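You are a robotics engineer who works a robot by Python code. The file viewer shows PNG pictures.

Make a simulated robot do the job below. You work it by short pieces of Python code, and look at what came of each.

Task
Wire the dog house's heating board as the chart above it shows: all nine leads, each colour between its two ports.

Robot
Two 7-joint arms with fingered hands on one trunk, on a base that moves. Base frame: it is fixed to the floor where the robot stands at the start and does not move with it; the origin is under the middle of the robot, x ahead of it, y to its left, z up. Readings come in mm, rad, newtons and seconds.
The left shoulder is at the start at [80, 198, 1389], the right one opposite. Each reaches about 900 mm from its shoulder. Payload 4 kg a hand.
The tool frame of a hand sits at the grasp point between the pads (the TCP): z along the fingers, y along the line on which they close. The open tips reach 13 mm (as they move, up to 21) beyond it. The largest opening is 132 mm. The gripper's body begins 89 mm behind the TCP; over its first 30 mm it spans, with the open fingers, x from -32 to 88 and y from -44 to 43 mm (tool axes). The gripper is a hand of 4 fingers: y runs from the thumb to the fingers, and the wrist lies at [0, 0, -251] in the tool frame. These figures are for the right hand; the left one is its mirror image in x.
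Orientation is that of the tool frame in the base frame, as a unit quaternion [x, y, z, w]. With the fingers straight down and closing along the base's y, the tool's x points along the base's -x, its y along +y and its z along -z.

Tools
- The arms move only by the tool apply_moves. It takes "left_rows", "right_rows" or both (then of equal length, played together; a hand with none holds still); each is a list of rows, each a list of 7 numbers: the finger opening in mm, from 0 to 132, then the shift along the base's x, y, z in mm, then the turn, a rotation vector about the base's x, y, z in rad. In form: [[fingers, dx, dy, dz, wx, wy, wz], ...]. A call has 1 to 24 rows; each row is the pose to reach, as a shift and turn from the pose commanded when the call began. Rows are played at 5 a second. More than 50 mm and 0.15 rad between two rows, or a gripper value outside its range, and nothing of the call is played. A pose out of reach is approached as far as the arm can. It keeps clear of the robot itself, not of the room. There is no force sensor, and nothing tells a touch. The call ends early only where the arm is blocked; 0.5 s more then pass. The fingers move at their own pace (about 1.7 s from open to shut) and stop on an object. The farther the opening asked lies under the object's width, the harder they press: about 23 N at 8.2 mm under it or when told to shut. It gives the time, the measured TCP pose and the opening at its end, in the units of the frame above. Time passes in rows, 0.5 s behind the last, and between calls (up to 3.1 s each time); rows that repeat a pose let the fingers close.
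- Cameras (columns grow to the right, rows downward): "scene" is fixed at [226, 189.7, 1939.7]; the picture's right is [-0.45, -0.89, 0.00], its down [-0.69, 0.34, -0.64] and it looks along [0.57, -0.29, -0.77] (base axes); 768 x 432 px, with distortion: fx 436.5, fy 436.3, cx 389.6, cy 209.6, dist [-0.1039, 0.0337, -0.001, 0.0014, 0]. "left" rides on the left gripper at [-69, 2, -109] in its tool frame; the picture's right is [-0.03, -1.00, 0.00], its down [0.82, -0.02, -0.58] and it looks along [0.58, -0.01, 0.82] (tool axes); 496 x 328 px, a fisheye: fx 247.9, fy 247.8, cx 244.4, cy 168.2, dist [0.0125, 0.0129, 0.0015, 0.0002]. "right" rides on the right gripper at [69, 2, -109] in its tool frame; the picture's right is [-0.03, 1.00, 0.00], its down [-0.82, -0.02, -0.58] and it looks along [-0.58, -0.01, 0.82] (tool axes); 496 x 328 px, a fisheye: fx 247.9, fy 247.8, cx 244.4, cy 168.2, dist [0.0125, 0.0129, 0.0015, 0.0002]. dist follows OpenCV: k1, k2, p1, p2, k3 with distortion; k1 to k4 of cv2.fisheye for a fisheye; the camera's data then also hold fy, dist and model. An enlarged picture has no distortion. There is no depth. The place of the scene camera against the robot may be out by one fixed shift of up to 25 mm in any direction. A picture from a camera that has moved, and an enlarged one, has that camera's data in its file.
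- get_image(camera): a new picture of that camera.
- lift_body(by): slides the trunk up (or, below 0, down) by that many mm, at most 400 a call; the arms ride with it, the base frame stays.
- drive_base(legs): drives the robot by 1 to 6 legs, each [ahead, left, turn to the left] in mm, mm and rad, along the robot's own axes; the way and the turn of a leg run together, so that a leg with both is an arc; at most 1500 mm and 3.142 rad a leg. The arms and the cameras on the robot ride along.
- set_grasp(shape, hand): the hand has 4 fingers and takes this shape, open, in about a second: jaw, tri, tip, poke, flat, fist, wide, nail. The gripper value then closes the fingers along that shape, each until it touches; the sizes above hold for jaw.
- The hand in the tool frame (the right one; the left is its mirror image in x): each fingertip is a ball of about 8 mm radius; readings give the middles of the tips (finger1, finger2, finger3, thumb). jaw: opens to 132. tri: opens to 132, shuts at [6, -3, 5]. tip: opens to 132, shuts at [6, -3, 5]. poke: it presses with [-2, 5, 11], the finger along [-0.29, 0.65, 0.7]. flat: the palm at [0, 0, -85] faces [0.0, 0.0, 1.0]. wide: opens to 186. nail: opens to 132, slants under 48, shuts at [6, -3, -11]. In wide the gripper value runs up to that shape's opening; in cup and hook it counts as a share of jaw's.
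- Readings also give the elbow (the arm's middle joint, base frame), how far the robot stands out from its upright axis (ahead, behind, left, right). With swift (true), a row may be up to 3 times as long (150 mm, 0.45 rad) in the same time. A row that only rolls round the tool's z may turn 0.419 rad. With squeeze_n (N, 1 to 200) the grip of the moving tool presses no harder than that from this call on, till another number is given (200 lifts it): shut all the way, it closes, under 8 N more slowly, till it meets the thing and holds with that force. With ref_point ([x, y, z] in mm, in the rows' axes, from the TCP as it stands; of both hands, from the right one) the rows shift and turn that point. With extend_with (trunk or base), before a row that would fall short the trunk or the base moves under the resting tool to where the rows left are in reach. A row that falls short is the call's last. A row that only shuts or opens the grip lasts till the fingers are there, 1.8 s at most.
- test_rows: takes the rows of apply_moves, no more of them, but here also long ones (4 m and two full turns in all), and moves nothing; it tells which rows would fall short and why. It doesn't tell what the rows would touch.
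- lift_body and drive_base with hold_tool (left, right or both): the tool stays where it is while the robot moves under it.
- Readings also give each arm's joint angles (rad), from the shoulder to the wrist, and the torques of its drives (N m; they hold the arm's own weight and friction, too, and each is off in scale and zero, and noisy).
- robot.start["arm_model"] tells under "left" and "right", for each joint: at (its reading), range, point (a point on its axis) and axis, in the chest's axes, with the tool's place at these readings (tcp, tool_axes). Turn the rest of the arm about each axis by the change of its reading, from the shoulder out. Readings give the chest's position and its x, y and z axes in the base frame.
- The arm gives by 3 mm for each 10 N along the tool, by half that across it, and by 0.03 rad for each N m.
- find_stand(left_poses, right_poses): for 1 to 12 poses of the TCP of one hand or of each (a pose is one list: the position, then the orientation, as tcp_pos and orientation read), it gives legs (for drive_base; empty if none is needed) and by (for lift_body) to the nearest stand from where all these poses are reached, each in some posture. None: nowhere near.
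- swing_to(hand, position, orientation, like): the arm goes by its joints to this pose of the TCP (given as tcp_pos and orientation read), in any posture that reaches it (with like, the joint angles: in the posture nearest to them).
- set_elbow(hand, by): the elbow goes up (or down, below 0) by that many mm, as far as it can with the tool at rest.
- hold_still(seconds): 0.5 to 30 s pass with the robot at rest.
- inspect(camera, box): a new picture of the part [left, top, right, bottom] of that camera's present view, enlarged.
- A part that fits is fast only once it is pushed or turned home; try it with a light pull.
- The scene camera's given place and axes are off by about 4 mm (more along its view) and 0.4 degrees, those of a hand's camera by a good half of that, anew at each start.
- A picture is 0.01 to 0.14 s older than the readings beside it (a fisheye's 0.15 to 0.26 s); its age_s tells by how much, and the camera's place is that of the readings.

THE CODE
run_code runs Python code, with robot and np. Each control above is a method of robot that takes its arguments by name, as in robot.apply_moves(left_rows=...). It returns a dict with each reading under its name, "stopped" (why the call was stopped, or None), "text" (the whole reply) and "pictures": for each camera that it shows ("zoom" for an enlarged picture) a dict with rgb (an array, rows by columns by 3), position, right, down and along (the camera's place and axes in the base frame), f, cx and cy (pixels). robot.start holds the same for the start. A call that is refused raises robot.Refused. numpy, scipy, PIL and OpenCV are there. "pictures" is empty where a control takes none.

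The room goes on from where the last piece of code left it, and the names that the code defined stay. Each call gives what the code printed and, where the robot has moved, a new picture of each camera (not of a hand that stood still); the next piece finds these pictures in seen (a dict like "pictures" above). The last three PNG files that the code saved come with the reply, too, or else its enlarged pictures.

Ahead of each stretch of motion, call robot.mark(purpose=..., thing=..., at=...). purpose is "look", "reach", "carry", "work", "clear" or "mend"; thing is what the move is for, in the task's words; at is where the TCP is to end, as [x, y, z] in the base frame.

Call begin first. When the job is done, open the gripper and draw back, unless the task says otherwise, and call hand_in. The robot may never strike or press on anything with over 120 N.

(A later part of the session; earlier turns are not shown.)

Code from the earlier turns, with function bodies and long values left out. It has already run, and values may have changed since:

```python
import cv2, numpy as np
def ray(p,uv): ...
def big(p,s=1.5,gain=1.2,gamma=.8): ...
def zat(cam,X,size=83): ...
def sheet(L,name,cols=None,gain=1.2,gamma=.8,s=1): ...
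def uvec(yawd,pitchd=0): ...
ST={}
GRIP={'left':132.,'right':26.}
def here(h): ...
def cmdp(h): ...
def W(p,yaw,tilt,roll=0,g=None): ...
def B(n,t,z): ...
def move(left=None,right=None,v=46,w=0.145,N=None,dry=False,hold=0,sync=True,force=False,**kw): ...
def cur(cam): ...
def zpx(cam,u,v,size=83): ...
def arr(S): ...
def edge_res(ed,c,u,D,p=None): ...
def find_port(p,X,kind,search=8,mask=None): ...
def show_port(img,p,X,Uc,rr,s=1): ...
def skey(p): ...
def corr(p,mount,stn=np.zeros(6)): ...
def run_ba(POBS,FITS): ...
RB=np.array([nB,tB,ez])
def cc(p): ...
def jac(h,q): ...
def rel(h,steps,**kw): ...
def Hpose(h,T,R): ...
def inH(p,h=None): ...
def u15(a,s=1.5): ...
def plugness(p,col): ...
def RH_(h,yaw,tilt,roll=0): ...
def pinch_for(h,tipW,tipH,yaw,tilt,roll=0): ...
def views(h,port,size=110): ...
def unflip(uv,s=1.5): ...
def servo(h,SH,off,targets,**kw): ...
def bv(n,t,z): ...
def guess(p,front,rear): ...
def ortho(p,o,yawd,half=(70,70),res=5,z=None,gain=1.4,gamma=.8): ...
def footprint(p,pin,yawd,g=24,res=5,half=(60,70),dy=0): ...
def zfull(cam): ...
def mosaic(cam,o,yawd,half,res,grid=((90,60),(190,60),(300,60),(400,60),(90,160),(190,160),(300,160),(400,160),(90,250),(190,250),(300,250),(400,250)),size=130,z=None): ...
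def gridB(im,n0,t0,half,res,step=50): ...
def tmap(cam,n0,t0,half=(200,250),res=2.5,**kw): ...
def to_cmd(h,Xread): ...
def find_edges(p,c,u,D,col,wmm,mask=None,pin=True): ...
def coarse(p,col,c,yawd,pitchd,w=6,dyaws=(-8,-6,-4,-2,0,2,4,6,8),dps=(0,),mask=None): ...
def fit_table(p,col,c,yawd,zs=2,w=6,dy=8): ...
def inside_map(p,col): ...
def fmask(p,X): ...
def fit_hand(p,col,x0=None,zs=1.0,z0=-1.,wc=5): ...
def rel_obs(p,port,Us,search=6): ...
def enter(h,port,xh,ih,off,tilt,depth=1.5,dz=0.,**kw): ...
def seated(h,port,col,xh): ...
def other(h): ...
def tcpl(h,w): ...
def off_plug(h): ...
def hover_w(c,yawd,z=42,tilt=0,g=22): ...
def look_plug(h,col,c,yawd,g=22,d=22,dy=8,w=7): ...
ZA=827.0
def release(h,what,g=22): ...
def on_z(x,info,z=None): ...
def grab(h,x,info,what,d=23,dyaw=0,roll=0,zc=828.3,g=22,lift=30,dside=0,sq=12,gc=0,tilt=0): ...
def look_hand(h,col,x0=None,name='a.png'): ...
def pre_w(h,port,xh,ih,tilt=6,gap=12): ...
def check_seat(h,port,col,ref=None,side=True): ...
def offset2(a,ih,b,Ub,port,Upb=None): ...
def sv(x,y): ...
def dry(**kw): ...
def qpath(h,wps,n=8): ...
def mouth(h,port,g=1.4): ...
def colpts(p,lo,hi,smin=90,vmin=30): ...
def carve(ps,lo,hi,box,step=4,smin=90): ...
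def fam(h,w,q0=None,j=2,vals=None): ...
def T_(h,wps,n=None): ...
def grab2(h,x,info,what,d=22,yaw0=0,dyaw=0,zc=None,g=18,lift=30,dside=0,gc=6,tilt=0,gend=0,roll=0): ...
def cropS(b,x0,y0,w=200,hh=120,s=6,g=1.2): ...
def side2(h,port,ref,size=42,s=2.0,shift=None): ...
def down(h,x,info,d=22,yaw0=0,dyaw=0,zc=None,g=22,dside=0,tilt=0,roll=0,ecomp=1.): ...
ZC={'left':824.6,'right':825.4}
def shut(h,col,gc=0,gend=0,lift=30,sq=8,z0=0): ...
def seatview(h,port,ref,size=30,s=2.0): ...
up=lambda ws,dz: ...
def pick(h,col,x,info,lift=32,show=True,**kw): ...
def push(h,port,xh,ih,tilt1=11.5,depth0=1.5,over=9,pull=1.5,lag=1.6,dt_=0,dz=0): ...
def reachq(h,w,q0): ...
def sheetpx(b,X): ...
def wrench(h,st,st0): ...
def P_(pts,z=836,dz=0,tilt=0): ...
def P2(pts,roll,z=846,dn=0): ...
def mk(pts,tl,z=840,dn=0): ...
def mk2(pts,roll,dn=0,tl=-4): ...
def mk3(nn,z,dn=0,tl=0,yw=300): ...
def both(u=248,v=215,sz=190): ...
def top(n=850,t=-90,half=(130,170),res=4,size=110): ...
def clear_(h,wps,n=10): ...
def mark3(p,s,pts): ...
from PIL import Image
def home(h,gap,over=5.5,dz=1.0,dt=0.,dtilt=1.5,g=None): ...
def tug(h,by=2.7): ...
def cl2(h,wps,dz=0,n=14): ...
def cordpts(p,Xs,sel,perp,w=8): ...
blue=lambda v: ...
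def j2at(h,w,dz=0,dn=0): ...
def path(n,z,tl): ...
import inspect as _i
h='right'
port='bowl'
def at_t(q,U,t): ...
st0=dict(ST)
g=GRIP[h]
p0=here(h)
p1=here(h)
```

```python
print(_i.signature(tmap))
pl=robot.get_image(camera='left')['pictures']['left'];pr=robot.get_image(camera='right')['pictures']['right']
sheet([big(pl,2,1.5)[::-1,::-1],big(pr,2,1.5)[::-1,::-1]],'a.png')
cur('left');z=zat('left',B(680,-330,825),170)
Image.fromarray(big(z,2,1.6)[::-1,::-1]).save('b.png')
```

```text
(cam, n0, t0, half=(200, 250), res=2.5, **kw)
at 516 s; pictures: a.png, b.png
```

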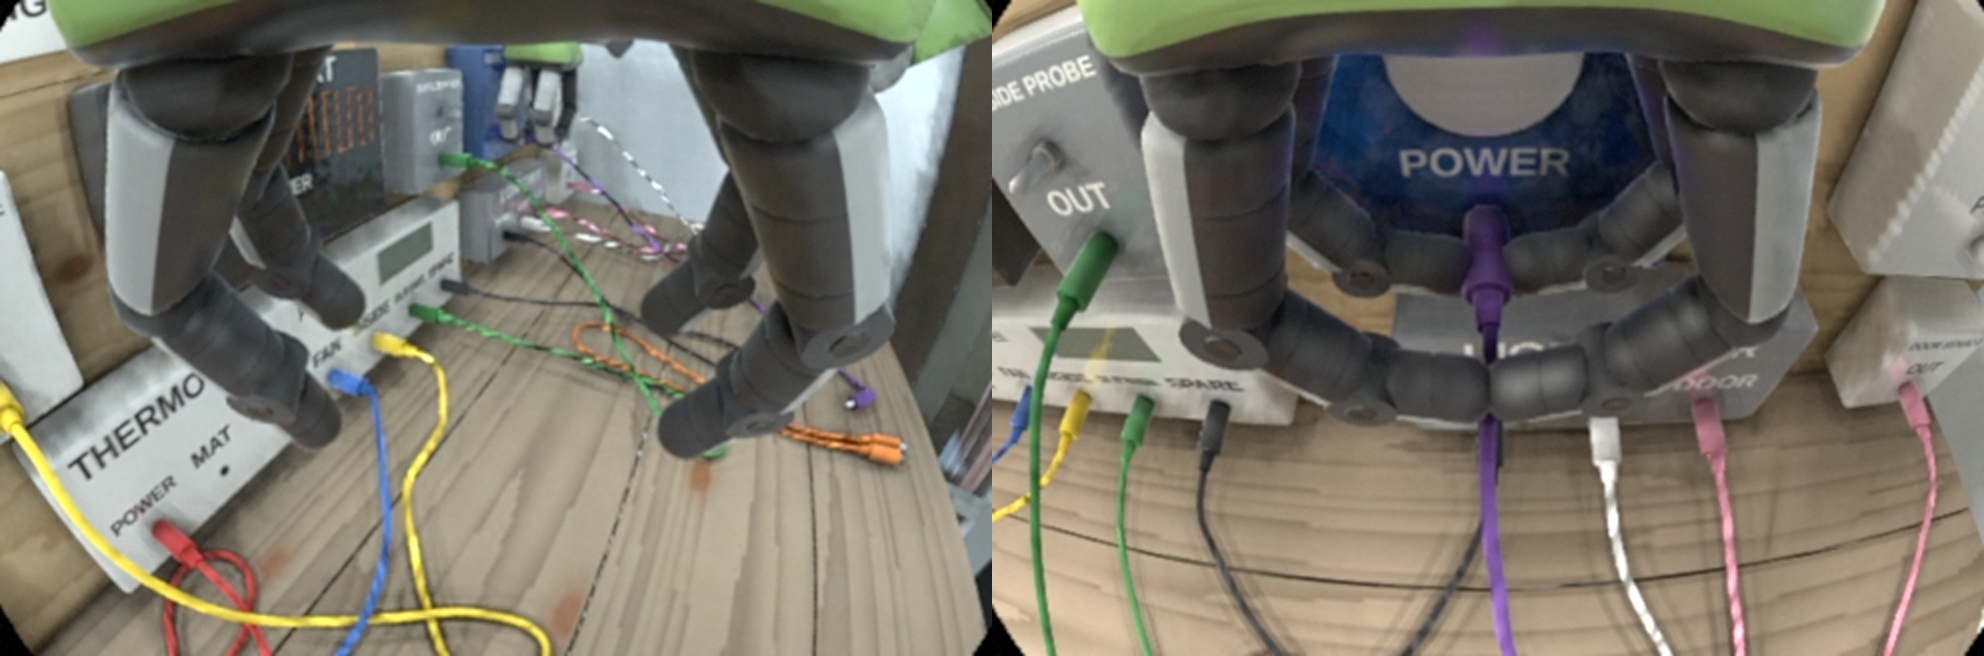

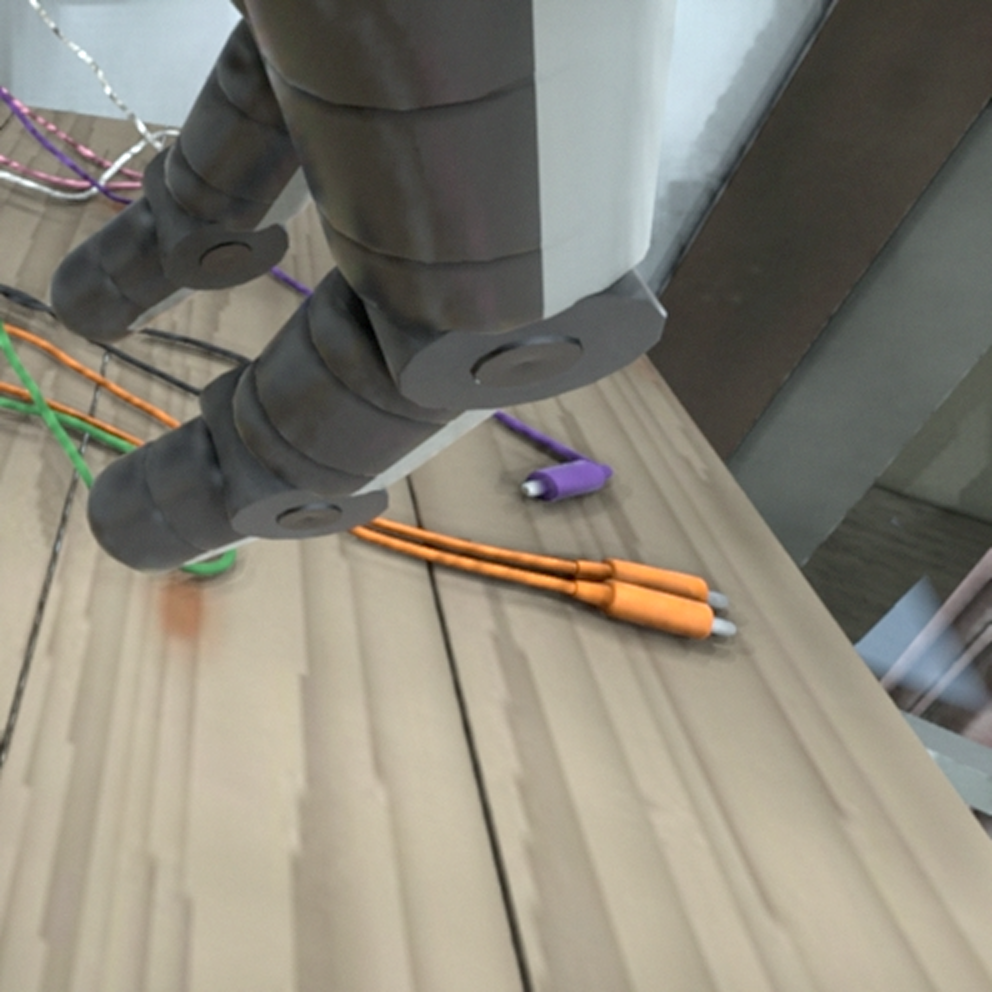

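```python
wr=[W(B(962,-455,1020),9,3,g=22),W(B(870,-420,1010),5,0,g=22),W(B(775,-345,925),-5,-6,g=20)]
print(T_('right',wr),T_('right',up(wr,15)));cl2('right',wr,0,5)
```

```text
every row is in reach every row is in reach
[ 955. -454. 1020.] d469 j2 0.10 j3 0.75 j4 1.23 j5 1.93 j6 2.77 j7 0.35 e0 el[ 641. -449. 1140.]
[ 898. -433. 1015.] d423 j2 -0.19 j3 1.02 j4 1.24 j5 1.86 j6 2.84 j7 0.37 e0 el[ 591. -442. 1138.]
[ 846. -406. 1001.] d390 j2 -0.41 j3 1.16 j4 1.29 j5 1.87 j6 2.84 j7 0.51 e0 el[ 545. -438. 1137.]
[ 805. -376.  968.] d381 j2 -0.47 j3 1.02 j4 1.45 j5 1.89 j6 2.84 j7 0.69 e0 el[ 515. -437. 1115.]
[ 775. -345.  925.] d393 j2 -0.41 j3 0.77 j4 1.57 j5 2.03 j6 2.73 j7 0.97 e0 el[ 498. -438. 1091.]
at 516 s; pictures: scene
```

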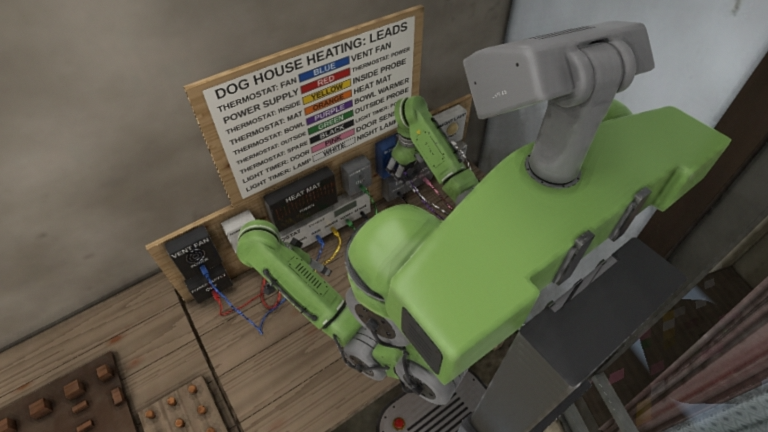

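```python
wr=[W(B(962,-455,1015),9,4,g=22),W(B(880,-415,992),6,2,g=22),W(B(755,-325,895),-3,-5,g=20)]
print(T_('right',wr),T_('right',up(wr,15)))
robot.mark(purpose='clear',thing='purple plug in the bowl warmer',at=tcpl('right',wr[0]))
r=rel(h,[(GRIP[h],bv(3.2,0,-.5)),(22,bv(3.2,0,-.5))],squeeze_n=12)
robot.mark(purpose='reach',thing='orange cord',at=tcpl('right',wr[-1]))
r=move(right=wr,sync=False,hold=1)
cur('right');m=tmap('right',720,-340,half=(190,170),res=2.6)
print(type(m))
```

```text
every row is in reach every row is in reach
right at [1048.33 -296.28  985.66    9.64    3.1    -0.03] err [ 0.47 -0.16 -1.06  0.41  0.4  -0.03] grip 22.6 tq [0.78, 17.96, 13.93, 7.57, 0.08, -0.17, 0.04]
right n 9 at [ 797.24 -203.79  892.85   -2.75   -4.81   -0.12] err [ 0.7  -0.85 -2.15  0.25  0.19 -0.12] grip 20.0
<class 'numpy.ndarray'>
at 520 s; pictures: scene, right, 1863_zoom.png, 1864_zoom.png, 1865_zoom.png
```

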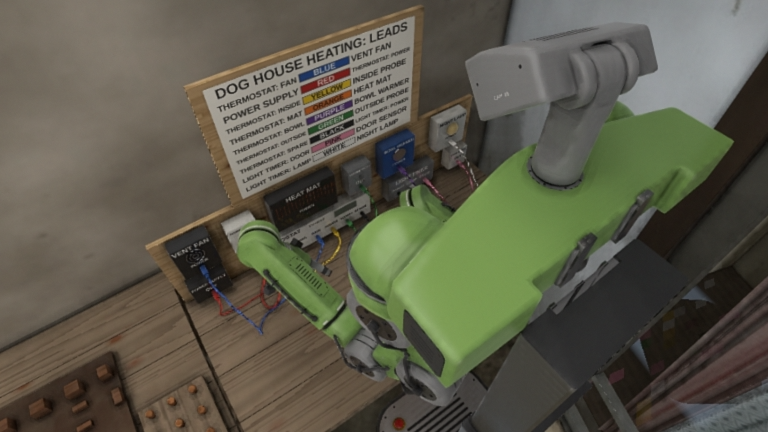

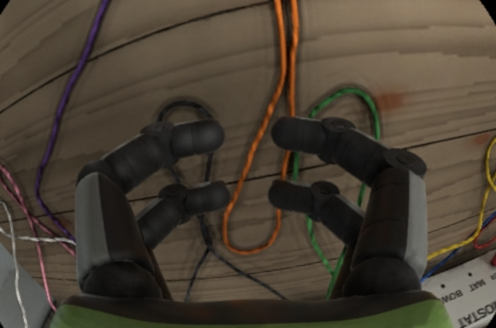

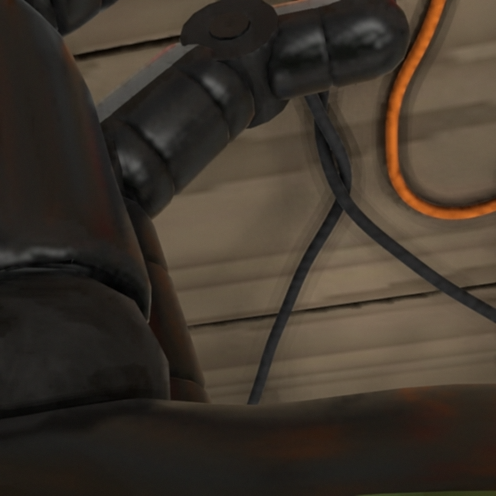

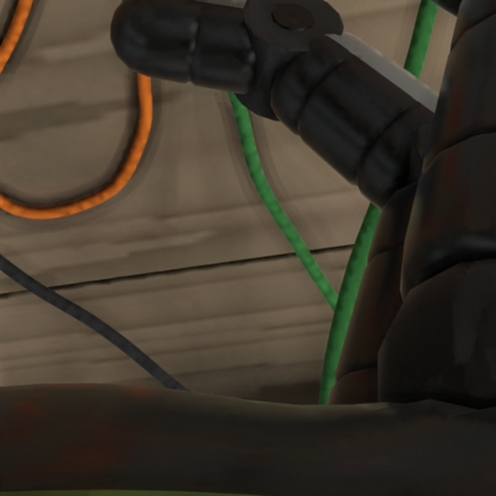

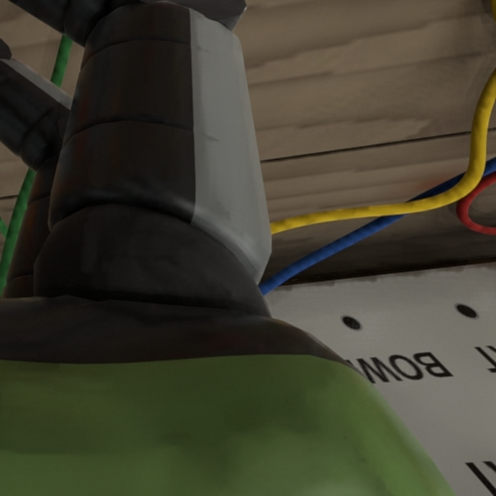

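```python
m=tmap('right',800,-330,half=(170,170),res=3);Image.fromarray(m).save('a.png')
```

```text
at 520 s; pictures: a.png
```

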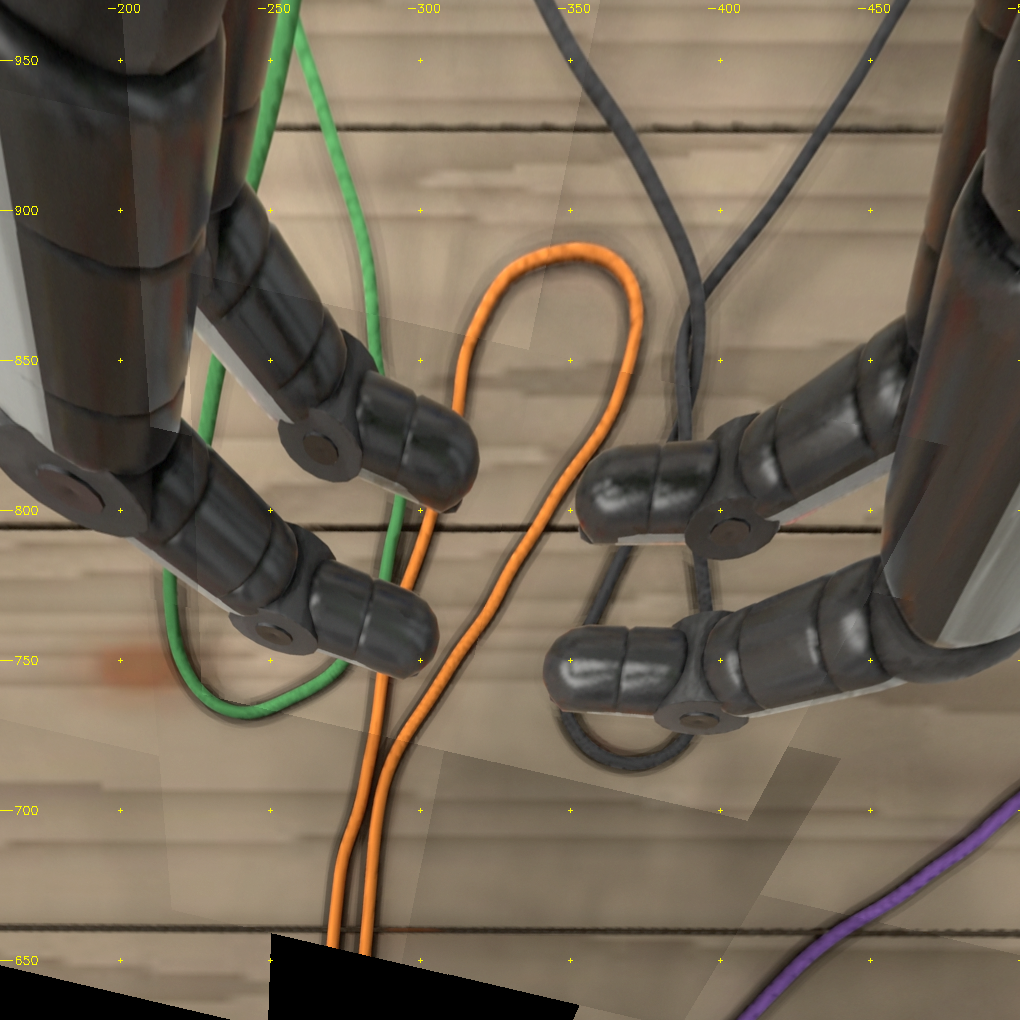

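```python
h='right';P=B(763,-319.5,ZC[h]-.3)
c0=cmdp(h);e=(here(h)-c0)*.6;D=P-e[:3]*[1,1,0]-c0[:3];A=np.array([-24,-11,0])-c0[3:]
print(T_(h,[W(P+[0,0,20],-24,-11),W(P,-24,-11),W(B(832,-386,850),-34,-11)]))
robot.mark(purpose='reach',thing='orange cord',at=tcpl(h,W(P,-24,-11)))
r=rel(h,[(14,D*[.4,.4,.25],A*.33),(12,D*[.85,.85,.55],A*.68),(12,D+[0,0,14],A),(12,D+[0,0,4],A),(12,D,A),(0,D,A),(0,D+[0,0,7],A)],squeeze_n=14)
print(r[h+'_fingertips'])
cur(h);sheet([big(zpx(h,248,170,200),1.6,1.6)[::-1,::-1]],'a.png')
```

```text
every row is in reach
right at [ 802.57 -196.01  830.97  -23.98  -10.98   -0.22] err [-0.58 -0.26 -1.13  0.02  0.02 -0.22] grip 0.2 tq [1.26, 8.93, 9.32, 7.51, 0.13, 0.14, -0.01]
[[18.6, 6.0, -9.2], [-17.7, 8.6, -9.3], [-18.1, -4.8, -9.4], [17.8, -5.3, -9.4]]
at 522 s; pictures: scene, right, a.png
```

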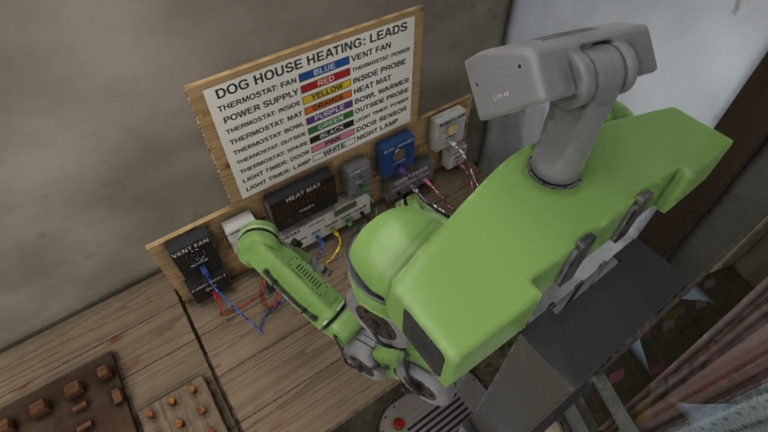

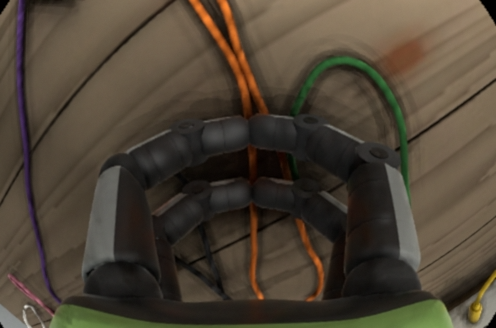

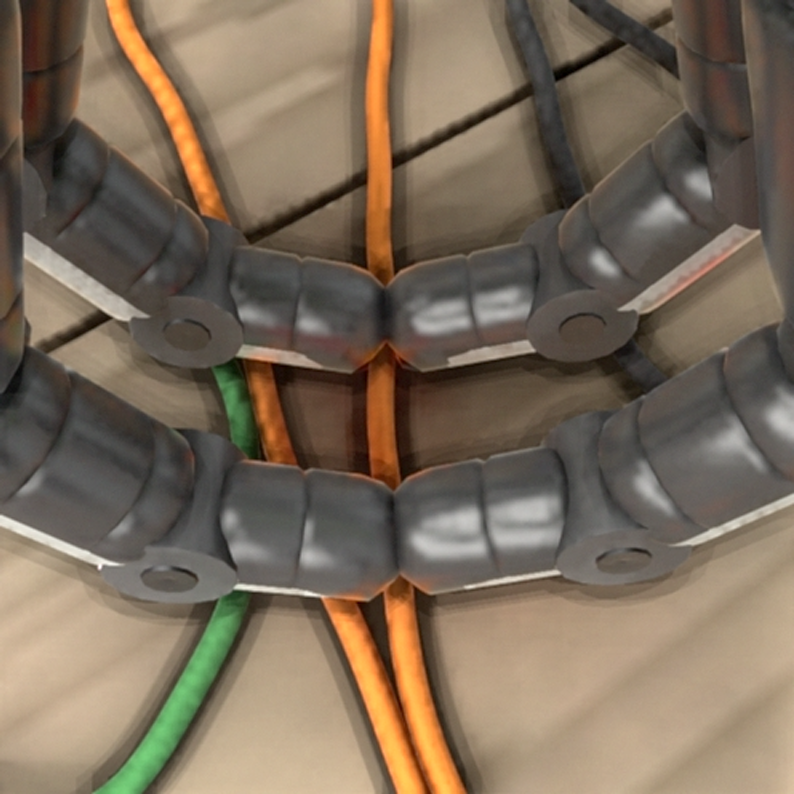

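```python
wr=[W(B(792,-343,842),-28,-11,g=0),W(B(832,-384,846),-34,-11,g=0)]
robot.mark(purpose='work',thing='orange cord: draw one plug off the other',at=tcpl(h,wr[-1]))
r=move(right=wr,v=22,sync=False,squeeze_n=14)
print(r[h+'_fingertips'])
cur(h);cur('left');sheet([big(zpx(h,248,170,300),1.6,1.6)[::-1,::-1],big(zat('left',B(640,-290,825),130),1.6,1.6)[::-1,::-1]],'a.png')
```

```text
right n 6 at [ 881.35 -248.9   844.11  -33.77  -11.15   -0.03] err [-0.46  0.27 -1.89  0.23 -0.15 -0.03] grip 0.2
[[17.5, 4.6, -9.0], [-17.8, 7.3, -9.0], [-18.1, -4.8, -9.4], [18.8, -5.1, -9.7]]
at 524 s; pictures: scene, right, a.png
```

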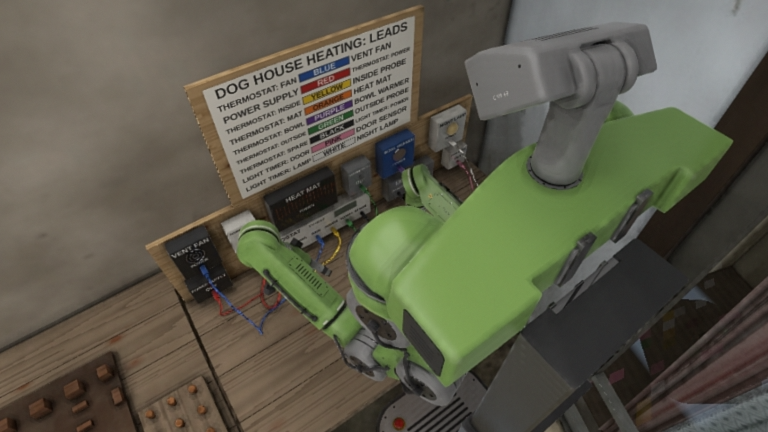

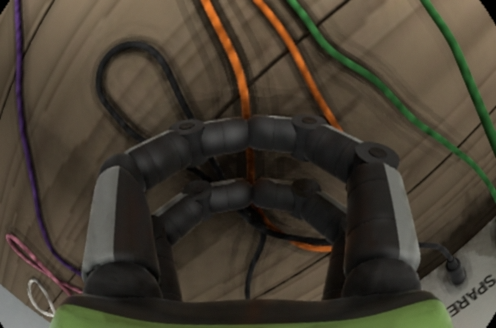

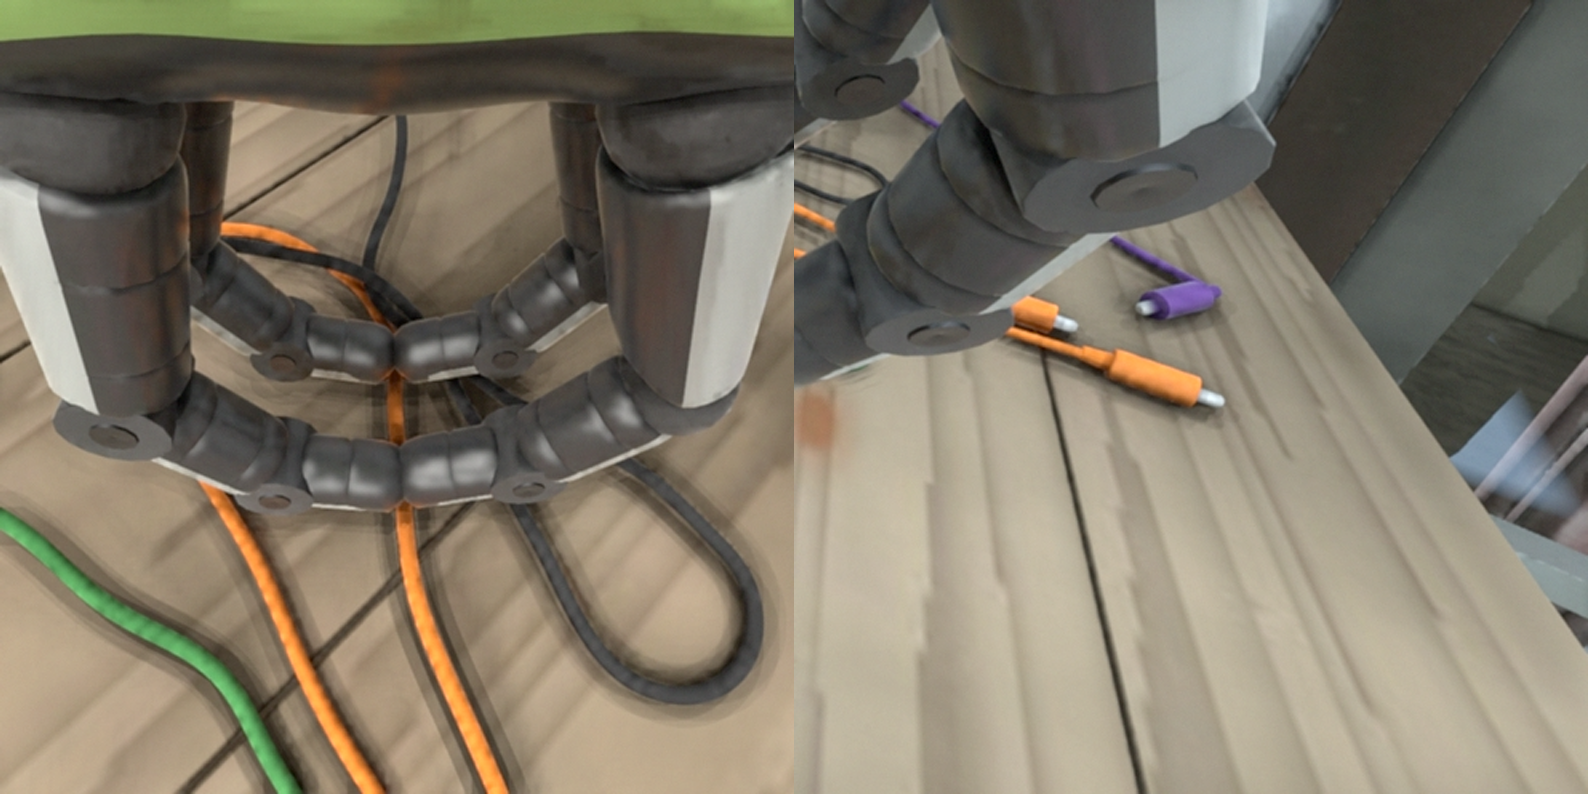

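```python
z=zat('left',B(640,-290,825),130);q=cc(z);N_=z['rgb'].shape[0]
def tb(x,y,zz=ZA):
    U=np.array([N_-1-(x-794)/1.6,N_-1-y/1.6]);d=ray(q,U);o=q['position'];return RB@(o+d*(zz-o[2])/d[2])
for nm,p in dict(Wface=(1197,391),Wtail=(1112,364),Wend=(1085,353),Etip=(1077,327),Eface=(1053,319),Ptip=(1137,309),Pface=(1155,306),Ptail=(1218,293)).items(): print(nm,tb(*p))
```

```text
Wface [ 605.87 -277.75  827.  ]
Wtail [ 634.27 -280.74  827.  ]
Wend [ 643.45 -283.39  827.  ]
Etip [ 643.55 -300.44  827.  ]
Eface [ 652.47 -301.87  827.  ]
Ptip [ 616.1  -325.73  827.  ]
Pface [ 607.99 -331.65  827.  ]
Ptail [ 578.32 -355.03  827.  ]
at 526 s; pictures: 1891_zoom.png
```

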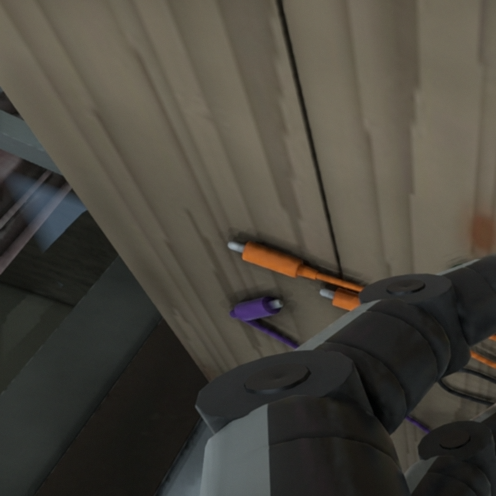

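```python
wr=[W(B(848,-417,850),-42,-11,g=0)]
robot.mark(purpose='work',thing='orange cord: draw one plug off the other',at=tcpl(h,wr[-1]))
r=move(right=wr,v=22,sync=False,squeeze_n=14)
cur(h);cur('left');z=zat('left',B(640,-290,825),130);q=cc(z)
sheet([big(zpx(h,248,170,300),1.6,1.6)[::-1,::-1],big(z,1.6,1.6)[::-1,::-1]],'a.png')
```

```text
right n 3 at [ 901.32 -279.5   848.35  -41.89  -11.04   -0.05] err [-1.45 -0.23 -1.65  0.11 -0.04 -0.05] grip 0.2
at 527 s; pictures: scene, right, a.png
```

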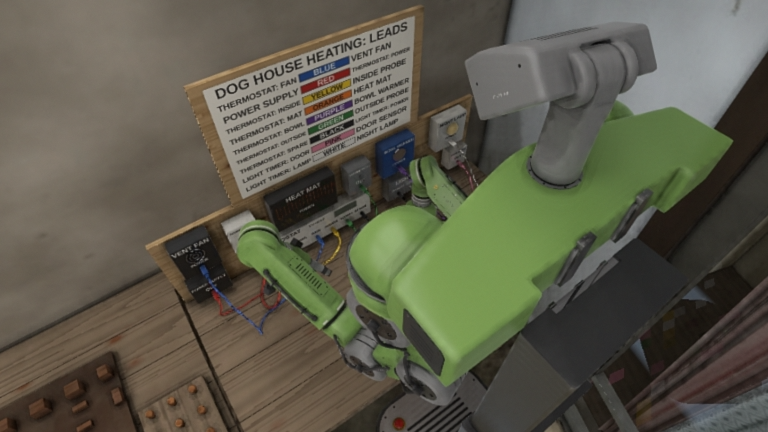

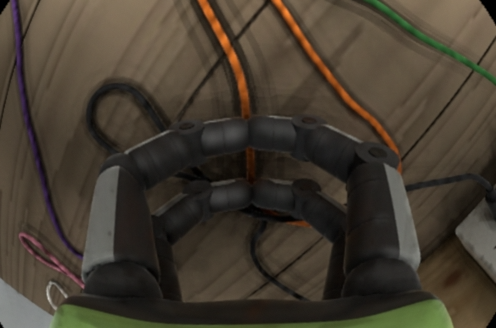

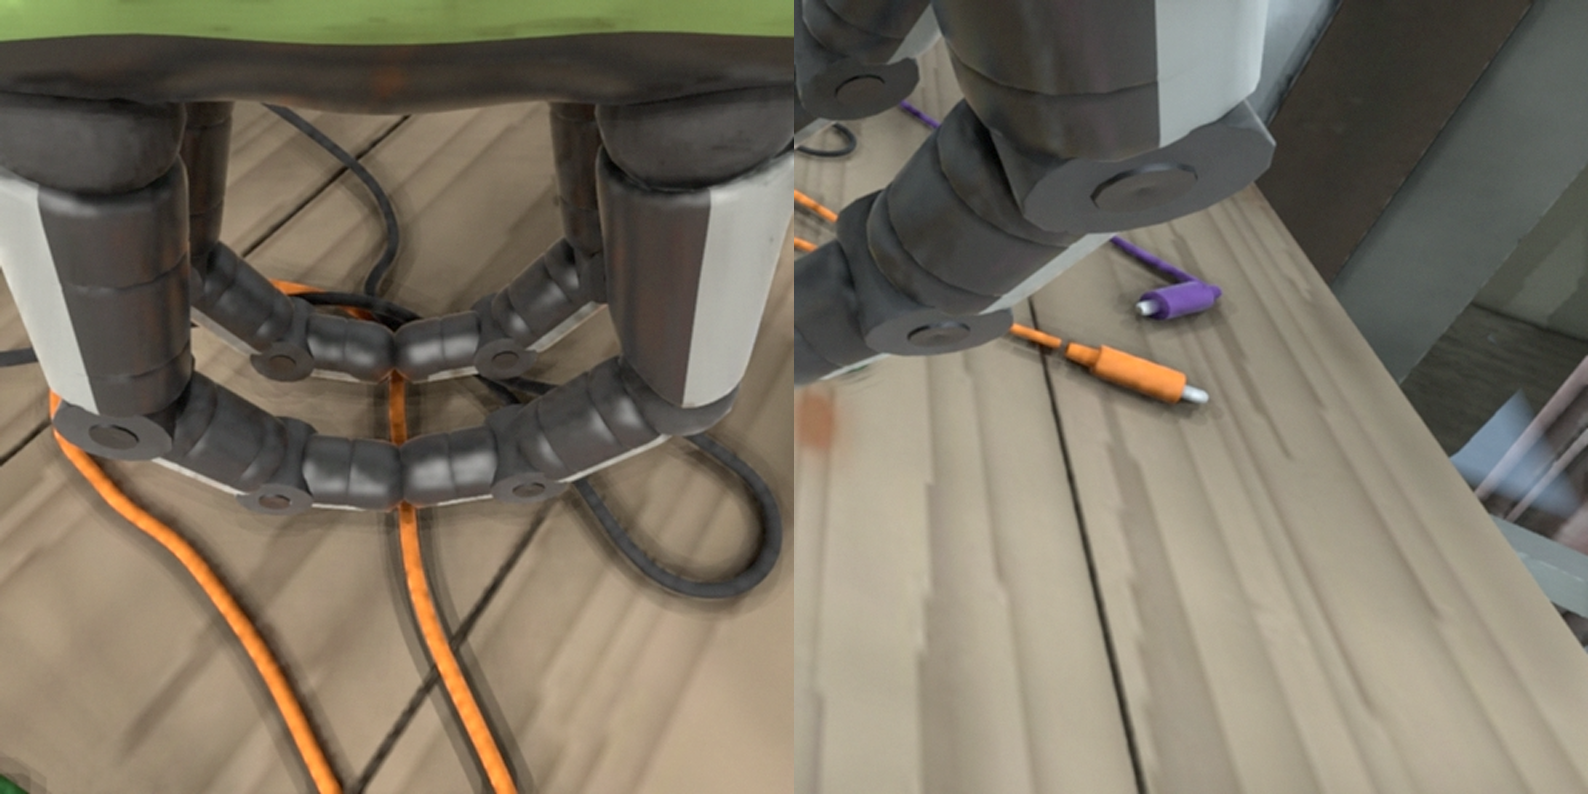

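```python
for nm,p in dict(Wface=(1182,387),Wtail=(1095,360)).items(): print(nm,tb(*p))
wl=[W(B(760,-170,980),255,12,g=40),W(B(690,-255,915),205,3,g=22),W(B(643,-282,872),182,0,g=22)]
print(T_('left',wl),T_('left',up(wl,15)),T_('left',wl+[W(B(632,-281,824),182,0)]));cl2('left',wl+[W(B(632,-281,824),182,0)],0,8)
wp=[W(B(760,-170,980),345,12,g=40),W(B(660,-280,915),390,3,g=22),W(B(585,-350,872),407,0,g=22),W(B(591,-345,824),407,0)]
print(T_('left',wp));cl2('left',wp,0,8)
print(robot.start['arm_model']['left']['range'])
```

```text
Wface [ 610.9  -277.99  827.  ]
Wtail [ 640.42 -280.64  827.  ]
every row is in reach every row is in reach every row is in reach
[ 808.  -96. 1011.] d362 j2 -0.57 j3 1.20 j4 1.39 j5 2.38 j6 2.69 j7 -1.03 e0 el[ 511.  -47. 1132.]
[ 782. -138.  995.] d361 j2 -0.63 j3 1.24 j4 1.36 j5 2.32 j6 2.66 j7 -1.15 e0 el[ 501.  -53. 1136.]
[ 757. -174.  978.] d364 j2 -0.66 j3 1.25 j4 1.35 j5 2.29 j6 2.60 j7 -1.24 e0 el[ 494.  -56. 1136.]
[ 735. -204.  959.] d371 j2 -0.66 j3 1.22 j4 1.34 j5 2.28 j6 2.52 j7 -1.32 e0 el[ 489.  -58. 1132.]
[ 714. -231.  938.] d380 j2 -0.65 j3 1.17 j4 1.33 j5 2.30 j6 2.42 j7 -1.39 e0 el[ 486.  -59. 1127.]
[ 690. -255.  915.] d390 j2 -0.65 j3 1.12 j4 1.33 j5 2.34 j6 2.30 j7 -1.46 e0 el[ 480.  -57. 1121.]
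[ 662. -275.  894.] d396 j2 -0.65 j3 1.07 j4 1.33 j5 2.38 j6 2.19 j7 -1.53 e0 el[ 474.  -52. 1116.]
[ 632. -281.  824.] d434 j2 -0.61 j3 0.89 j4 1.30 j5 2.52 j6 1.92 j7 -1.39 e0 el[ 465.  -40. 1099.]
left hand would fall short: row 15, 16 (row 15: the arm would meet the other arm; short by 33.0 mm and 0.017 rad; the last pose is in reach with the trunk moved by -50.0 mm; with extend_with the robot looks for a place from which the rows are in reach)
[ 813.  -91. 1012.] d322 j2 -0.57 j3 0.94 j4 1.75 j5 2.47 j6 2.51 j7 -0.36 e0 el[ 478.  -52. 1103.]
[ 787. -131.  997.] d299 j2 -0.61 j3 0.81 j4 1.93 j5 2.37 j6 2.42 j7 0.14 e0 el[ 447.  -50. 1094.]
[ 760. -170.  980.] d298 j2 -0.61 j3 0.73 j4 1.98 j5 2.22 j6 2.43 j7 0.61 e0 el[ 437.  -38. 1088.]
[ 732. -205.  962.] d314 j2 -0.56 j3 0.66 j4 1.97 j5 2.09 j6 2.50 j7 1.01 e0 el[ 445.  -32. 1083.]
[ 701. -238.  941.] d337 j2 -0.48 j3 0.58 j4 1.93 j5 2.01 j6 2.57 j7 1.39 e0 el[ 457.  -34. 1076.]
[ 661. -279.  916.] d368 j2 -0.37 j3 0.45 j4 1.89 j5 2.04 j6 2.58 j7 1.85 e0 el[ 469.  -44. 1067.]
[ 604. -332.  892.] d403 j2 -0.23 j3 0.32 j4 1.83 j5 2.15 j6 2.50 j7 2.38 e0 el[ 480.  -65. 1061.]
[ 591. -345.  824.] d455 j2 -0.15 j3 0.16 j4 1.71 j5 2.41 j6 2.13 j7 2.75 e0 el[ 479.  -65. 1055.]
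[[-1.8675, 1.8675], [-1.15192, 2.16421], [-0.45379, 1.65806], [0.03491, 2.56563], [-2.86234, 2.86234], [-2.86234, 2.86234], [-3.00197, 3.00197]]
at 530 s; pictures: scene
```

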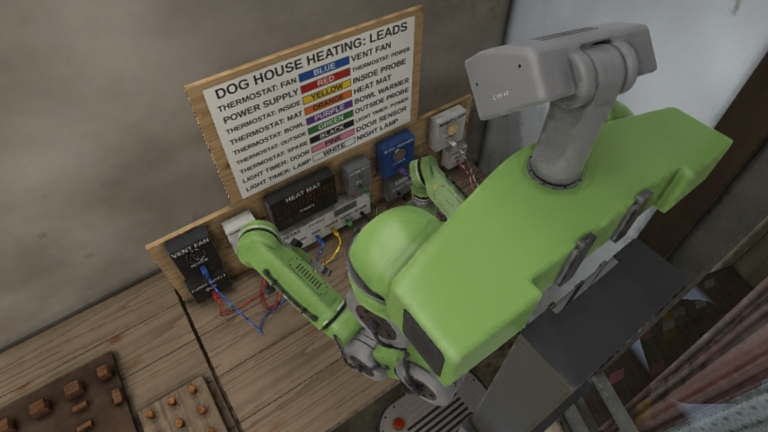

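```python
wl=[W(B(775,-170,975),255,12,g=40),W(B(700,-258,912),205,3,g=22),W(B(643,-282,872),183,0,g=22)]
wr=[W(B(848,-412,885),-25,-6,g=16),W(B(858,-390,945),30,8,g=40),W(B(885,-372,968),79,18,g=80)]
print(dry(left=wl,right=wr))
print(dry(left=wl+[W(B(632,-281,824),183,0)],right=wr))
cl2('right',wr,0,5)
```

```text
17 every row is in reach
None
18 every row is in reach
None
[ 849. -410.  895.] d454 j2 -0.00 j3 0.27 j4 1.65 j5 2.13 j6 2.59 j7 1.10 e0 el[ 550. -440. 1068.]
[ 852. -400.  925.] d421 j2 -0.10 j3 0.38 j4 1.72 j5 2.09 j6 2.57 j7 0.72 e0 el[ 535. -439. 1070.]
[ 858. -390.  945.] d399 j2 -0.15 j3 0.42 j4 1.79 j5 2.21 j6 2.48 j7 0.36 e0 el[ 525. -442. 1070.]
[ 869. -381.  959.] d399 j2 -0.14 j3 0.45 j4 1.76 j5 2.37 j6 2.44 j7 -0.05 e0 el[ 533. -445. 1074.]
[ 885. -372.  968.] d430 j2 -0.06 j3 0.49 j4 1.61 j5 2.48 j6 2.49 j7 -0.53 e0 el[ 566. -450. 1084.]
at 532 s; pictures: scene
```

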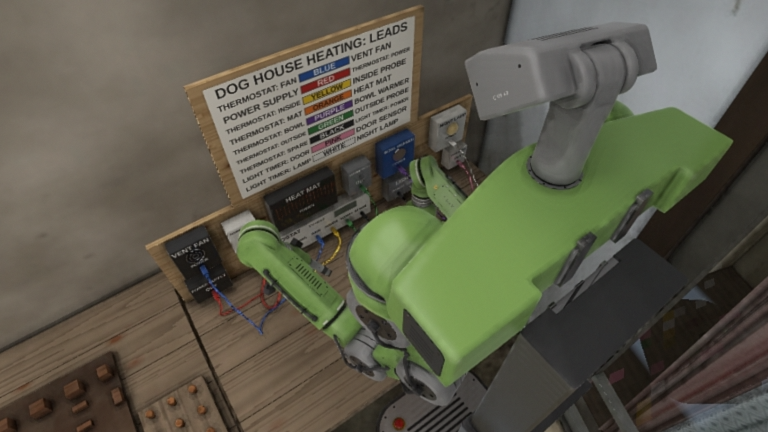

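```python
robot.mark(purpose='clear',thing='orange cord',at=tcpl('right',wr[-1]))
r=rel('right',[(0,[0,0,-12]),(15,[0,0,-12])],squeeze_n=12)
robot.mark(purpose='reach',thing='orange plug',at=tcpl('left',wl[-1]))
r=move(left=wl,right=wr,sync=False,hold=1);print(r['stopped'])
h='left';port='T_mat'
x,info=look_plug('left','orange',B(611,-278,ZA),183,g=22,d=21,w=12,dy=14)
print(RB@x[:3])
```

```text
right at [ 903.9  -277.77  837.84  -41.89  -10.78   -0.07] err [ 1.13  1.49 -0.16  0.11  0.22 -0.07] grip 15.2 tq [0.85, 11.98, 10.77, 7.65, 0.15, 0.05, 0.0]
left n 17 at [ 679.65 -178.79  870.83  183.09    0.11   -0.12] err [ 0.46 -0.81 -1.17  0.09  0.11 -0.12] grip 20.8
right n 17 at [ 931.59 -230.05  964.76   79.39   18.15   -0.11] err [-0.7  -1.02 -3.24  0.39  0.15 -0.11] grip 79.4
None
orange fit [ 659.32 -184.59  829.89  176.81   -0.38] rms 0.26 n 59 score 0.36 sd [0.29 0.05 0.36]
[ 622.35 -285.42  829.89]
at 538 s; pictures: scene, right, left, a.png
```

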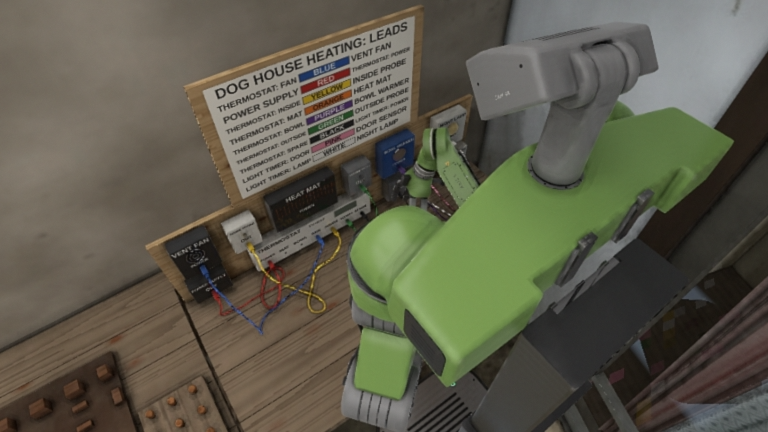

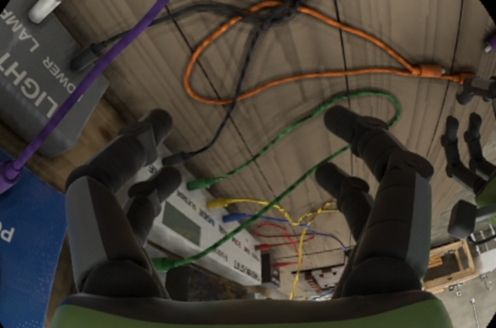

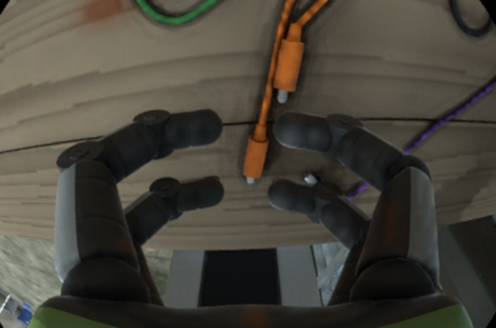

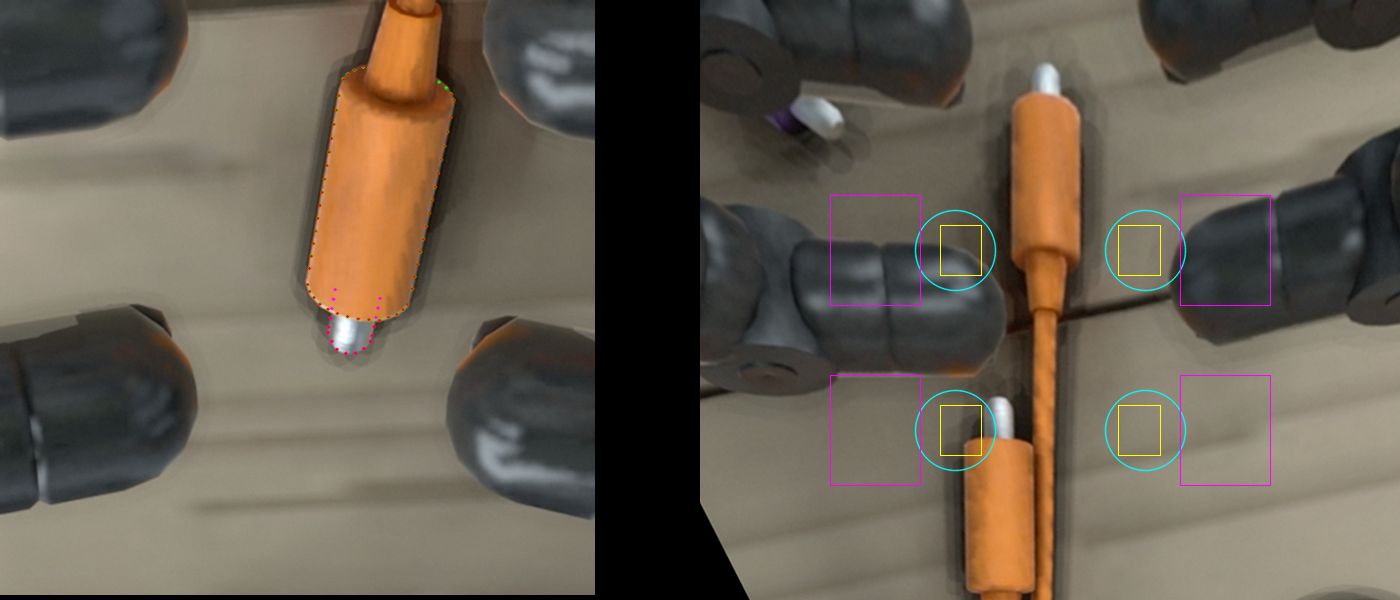

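```python
c=on_z(x,info);u=uvec(x[3]);pc=c-20*u;pc[2]=ZC[h];print(RB@pc)
for tl in (-20,-17):
    wq=[W(pc+[0,0,20],x[3],tl),W(pc,x[3],tl),W(pc+22*u,x[3],tl),W(pc+22*u,x[3],0)]
    print(T_(h,wq),T_(h,up(wq,15)));cl2(h,wq,0,6)
```

```text
[ 639.76 -289.59  824.6 ]
every row is in reach every row is in reach
[ 642. -285.  870.] d392 j2 -0.69 j3 0.93 j4 1.46 j5 2.39 j6 1.98 j7 -1.39 e0 el[ 458.  -27. 1104.]
[ 640. -288.  863.] d386 j2 -0.72 j3 0.88 j4 1.53 j5 2.35 j6 1.82 j7 -1.25 e0 el[ 451.   -7. 1102.]
[ 640. -290.  828.] d410 j2 -0.70 j3 0.77 j4 1.50 j5 2.37 j6 1.64 j7 -1.10 e0 el[ 450.    2. 1095.]
[ 618. -285.  825.] d407 j2 -0.72 j3 0.78 j4 1.51 j5 2.39 j6 1.69 j7 -1.11 e0 el[ 449.    7. 1096.]
[ 618. -285.  825.] d416 j2 -0.67 j3 0.82 j4 1.44 j5 2.47 j6 1.80 j7 -1.28 e0 el[ 453.  -14. 1096.]
[ 618. -285.  825.] d432 j2 -0.60 j3 0.85 j4 1.34 j5 2.51 j6 1.93 j7 -1.44 e0 el[ 464.  -36. 1096.]
every row is in reach every row is in reach
[ 642. -285.  870.] d394 j2 -0.68 j3 0.94 j4 1.45 j5 2.40 j6 1.99 j7 -1.41 e0 el[ 459.  -29. 1104.]
[ 640. -288.  862.] d389 j2 -0.71 j3 0.88 j4 1.51 j5 2.37 j6 1.85 j7 -1.29 e0 el[ 452.  -12. 1102.]
[ 640. -290.  829.] d411 j2 -0.68 j3 0.79 j4 1.48 j5 2.40 j6 1.68 j7 -1.17 e0 el[ 451.   -5. 1095.]
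[ 618. -285.  825.] d409 j2 -0.71 j3 0.79 j4 1.49 j5 2.41 j6 1.71 j7 -1.15 e0 el[ 450.    2. 1096.]
[ 618. -285.  825.] d418 j2 -0.66 j3 0.82 j4 1.42 j5 2.48 j6 1.82 j7 -1.30 e0 el[ 454.  -17. 1096.]
[ 618. -285.  825.] d432 j2 -0.60 j3 0.85 j4 1.34 j5 2.51 j6 1.93 j7 -1.44 e0 el[ 464.  -36. 1096.]
at 538 s; pictures: scene
```

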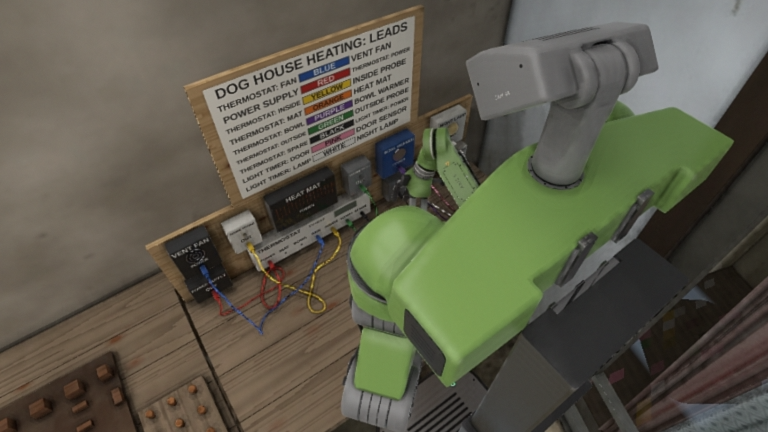

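```python
c0=cmdp(h);e=(here(h)-c0)*.6;v_=uvec(x[3]-90)
pc=c-11*u-e[:3];pc[2]=ZC[h]+.3;D=pc-c0[:3];A=np.array([x[3],-9,0])-c0[3:];F=22*u+4*v_
robot.mark(purpose='reach',thing='orange plug',at=tcpl(h,W(pc,x[3],-9)))
r=rel(h,[(20,D*[.6,.6,.35],A*.6),(20,D+[0,0,14],A),(20,D+[0,0,5],A),(20,D,A),(6,D,A)],squeeze_n=12)
print(r['stopped'],r['left_fingertips'])
robot.mark(purpose='work',thing='orange plug: slide it clear of the other',at=tcpl(h,W(pc+F,x[3],-9)))
r=rel(h,[(6,F*.5+[0,0,1.5],[0,2,0]),(6,F+[0,0,1],[0,5,0]),(6,F,[0,7,0]),(19,F,[0,7,0])],squeeze_n=12)
print(r['stopped'])
xh,ih,im=look_hand(h,'orange',np.array([10,0,0,0,2.]))
sheet([im,big(zpx(h,250,130,260),1.3,1.4)],'a.png')
```

```text
left at [ 666.94 -187.37  825.56  176.77   -8.95    0.21] err [-0.97 -2.37  0.66 -0.04  0.05  0.21] grip 6.1 tq [-0.52, 0.85, 7.41, 4.05, -0.09, 0.14, 0.01]
None [[-18.3, 4.6, -14.0], [17.9, 12.3, -13.0], [17.8, -12.5, -11.9], [-18.8, -8.4, -13.3]]
left at [ 645.27 -182.34  828.18  176.79   -1.95    0.17] err [-0.9  -2.56  3.28 -0.02  0.05  0.17] grip 19.9 tq [-0.08, 1.18, 7.2, 3.73, -0.18, 0.09, 0.06]
None
orange in hand [ 6.99 -2.56 -0.21 -0.65  4.28] sd [0.34 0.08 0.33 0.24 0.91] rms 0.86 n 39 b [ 0.   -2.48 -0.74] S [13.77 -2.64  0.29]
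at 542 s; pictures: scene, left, a.png
```

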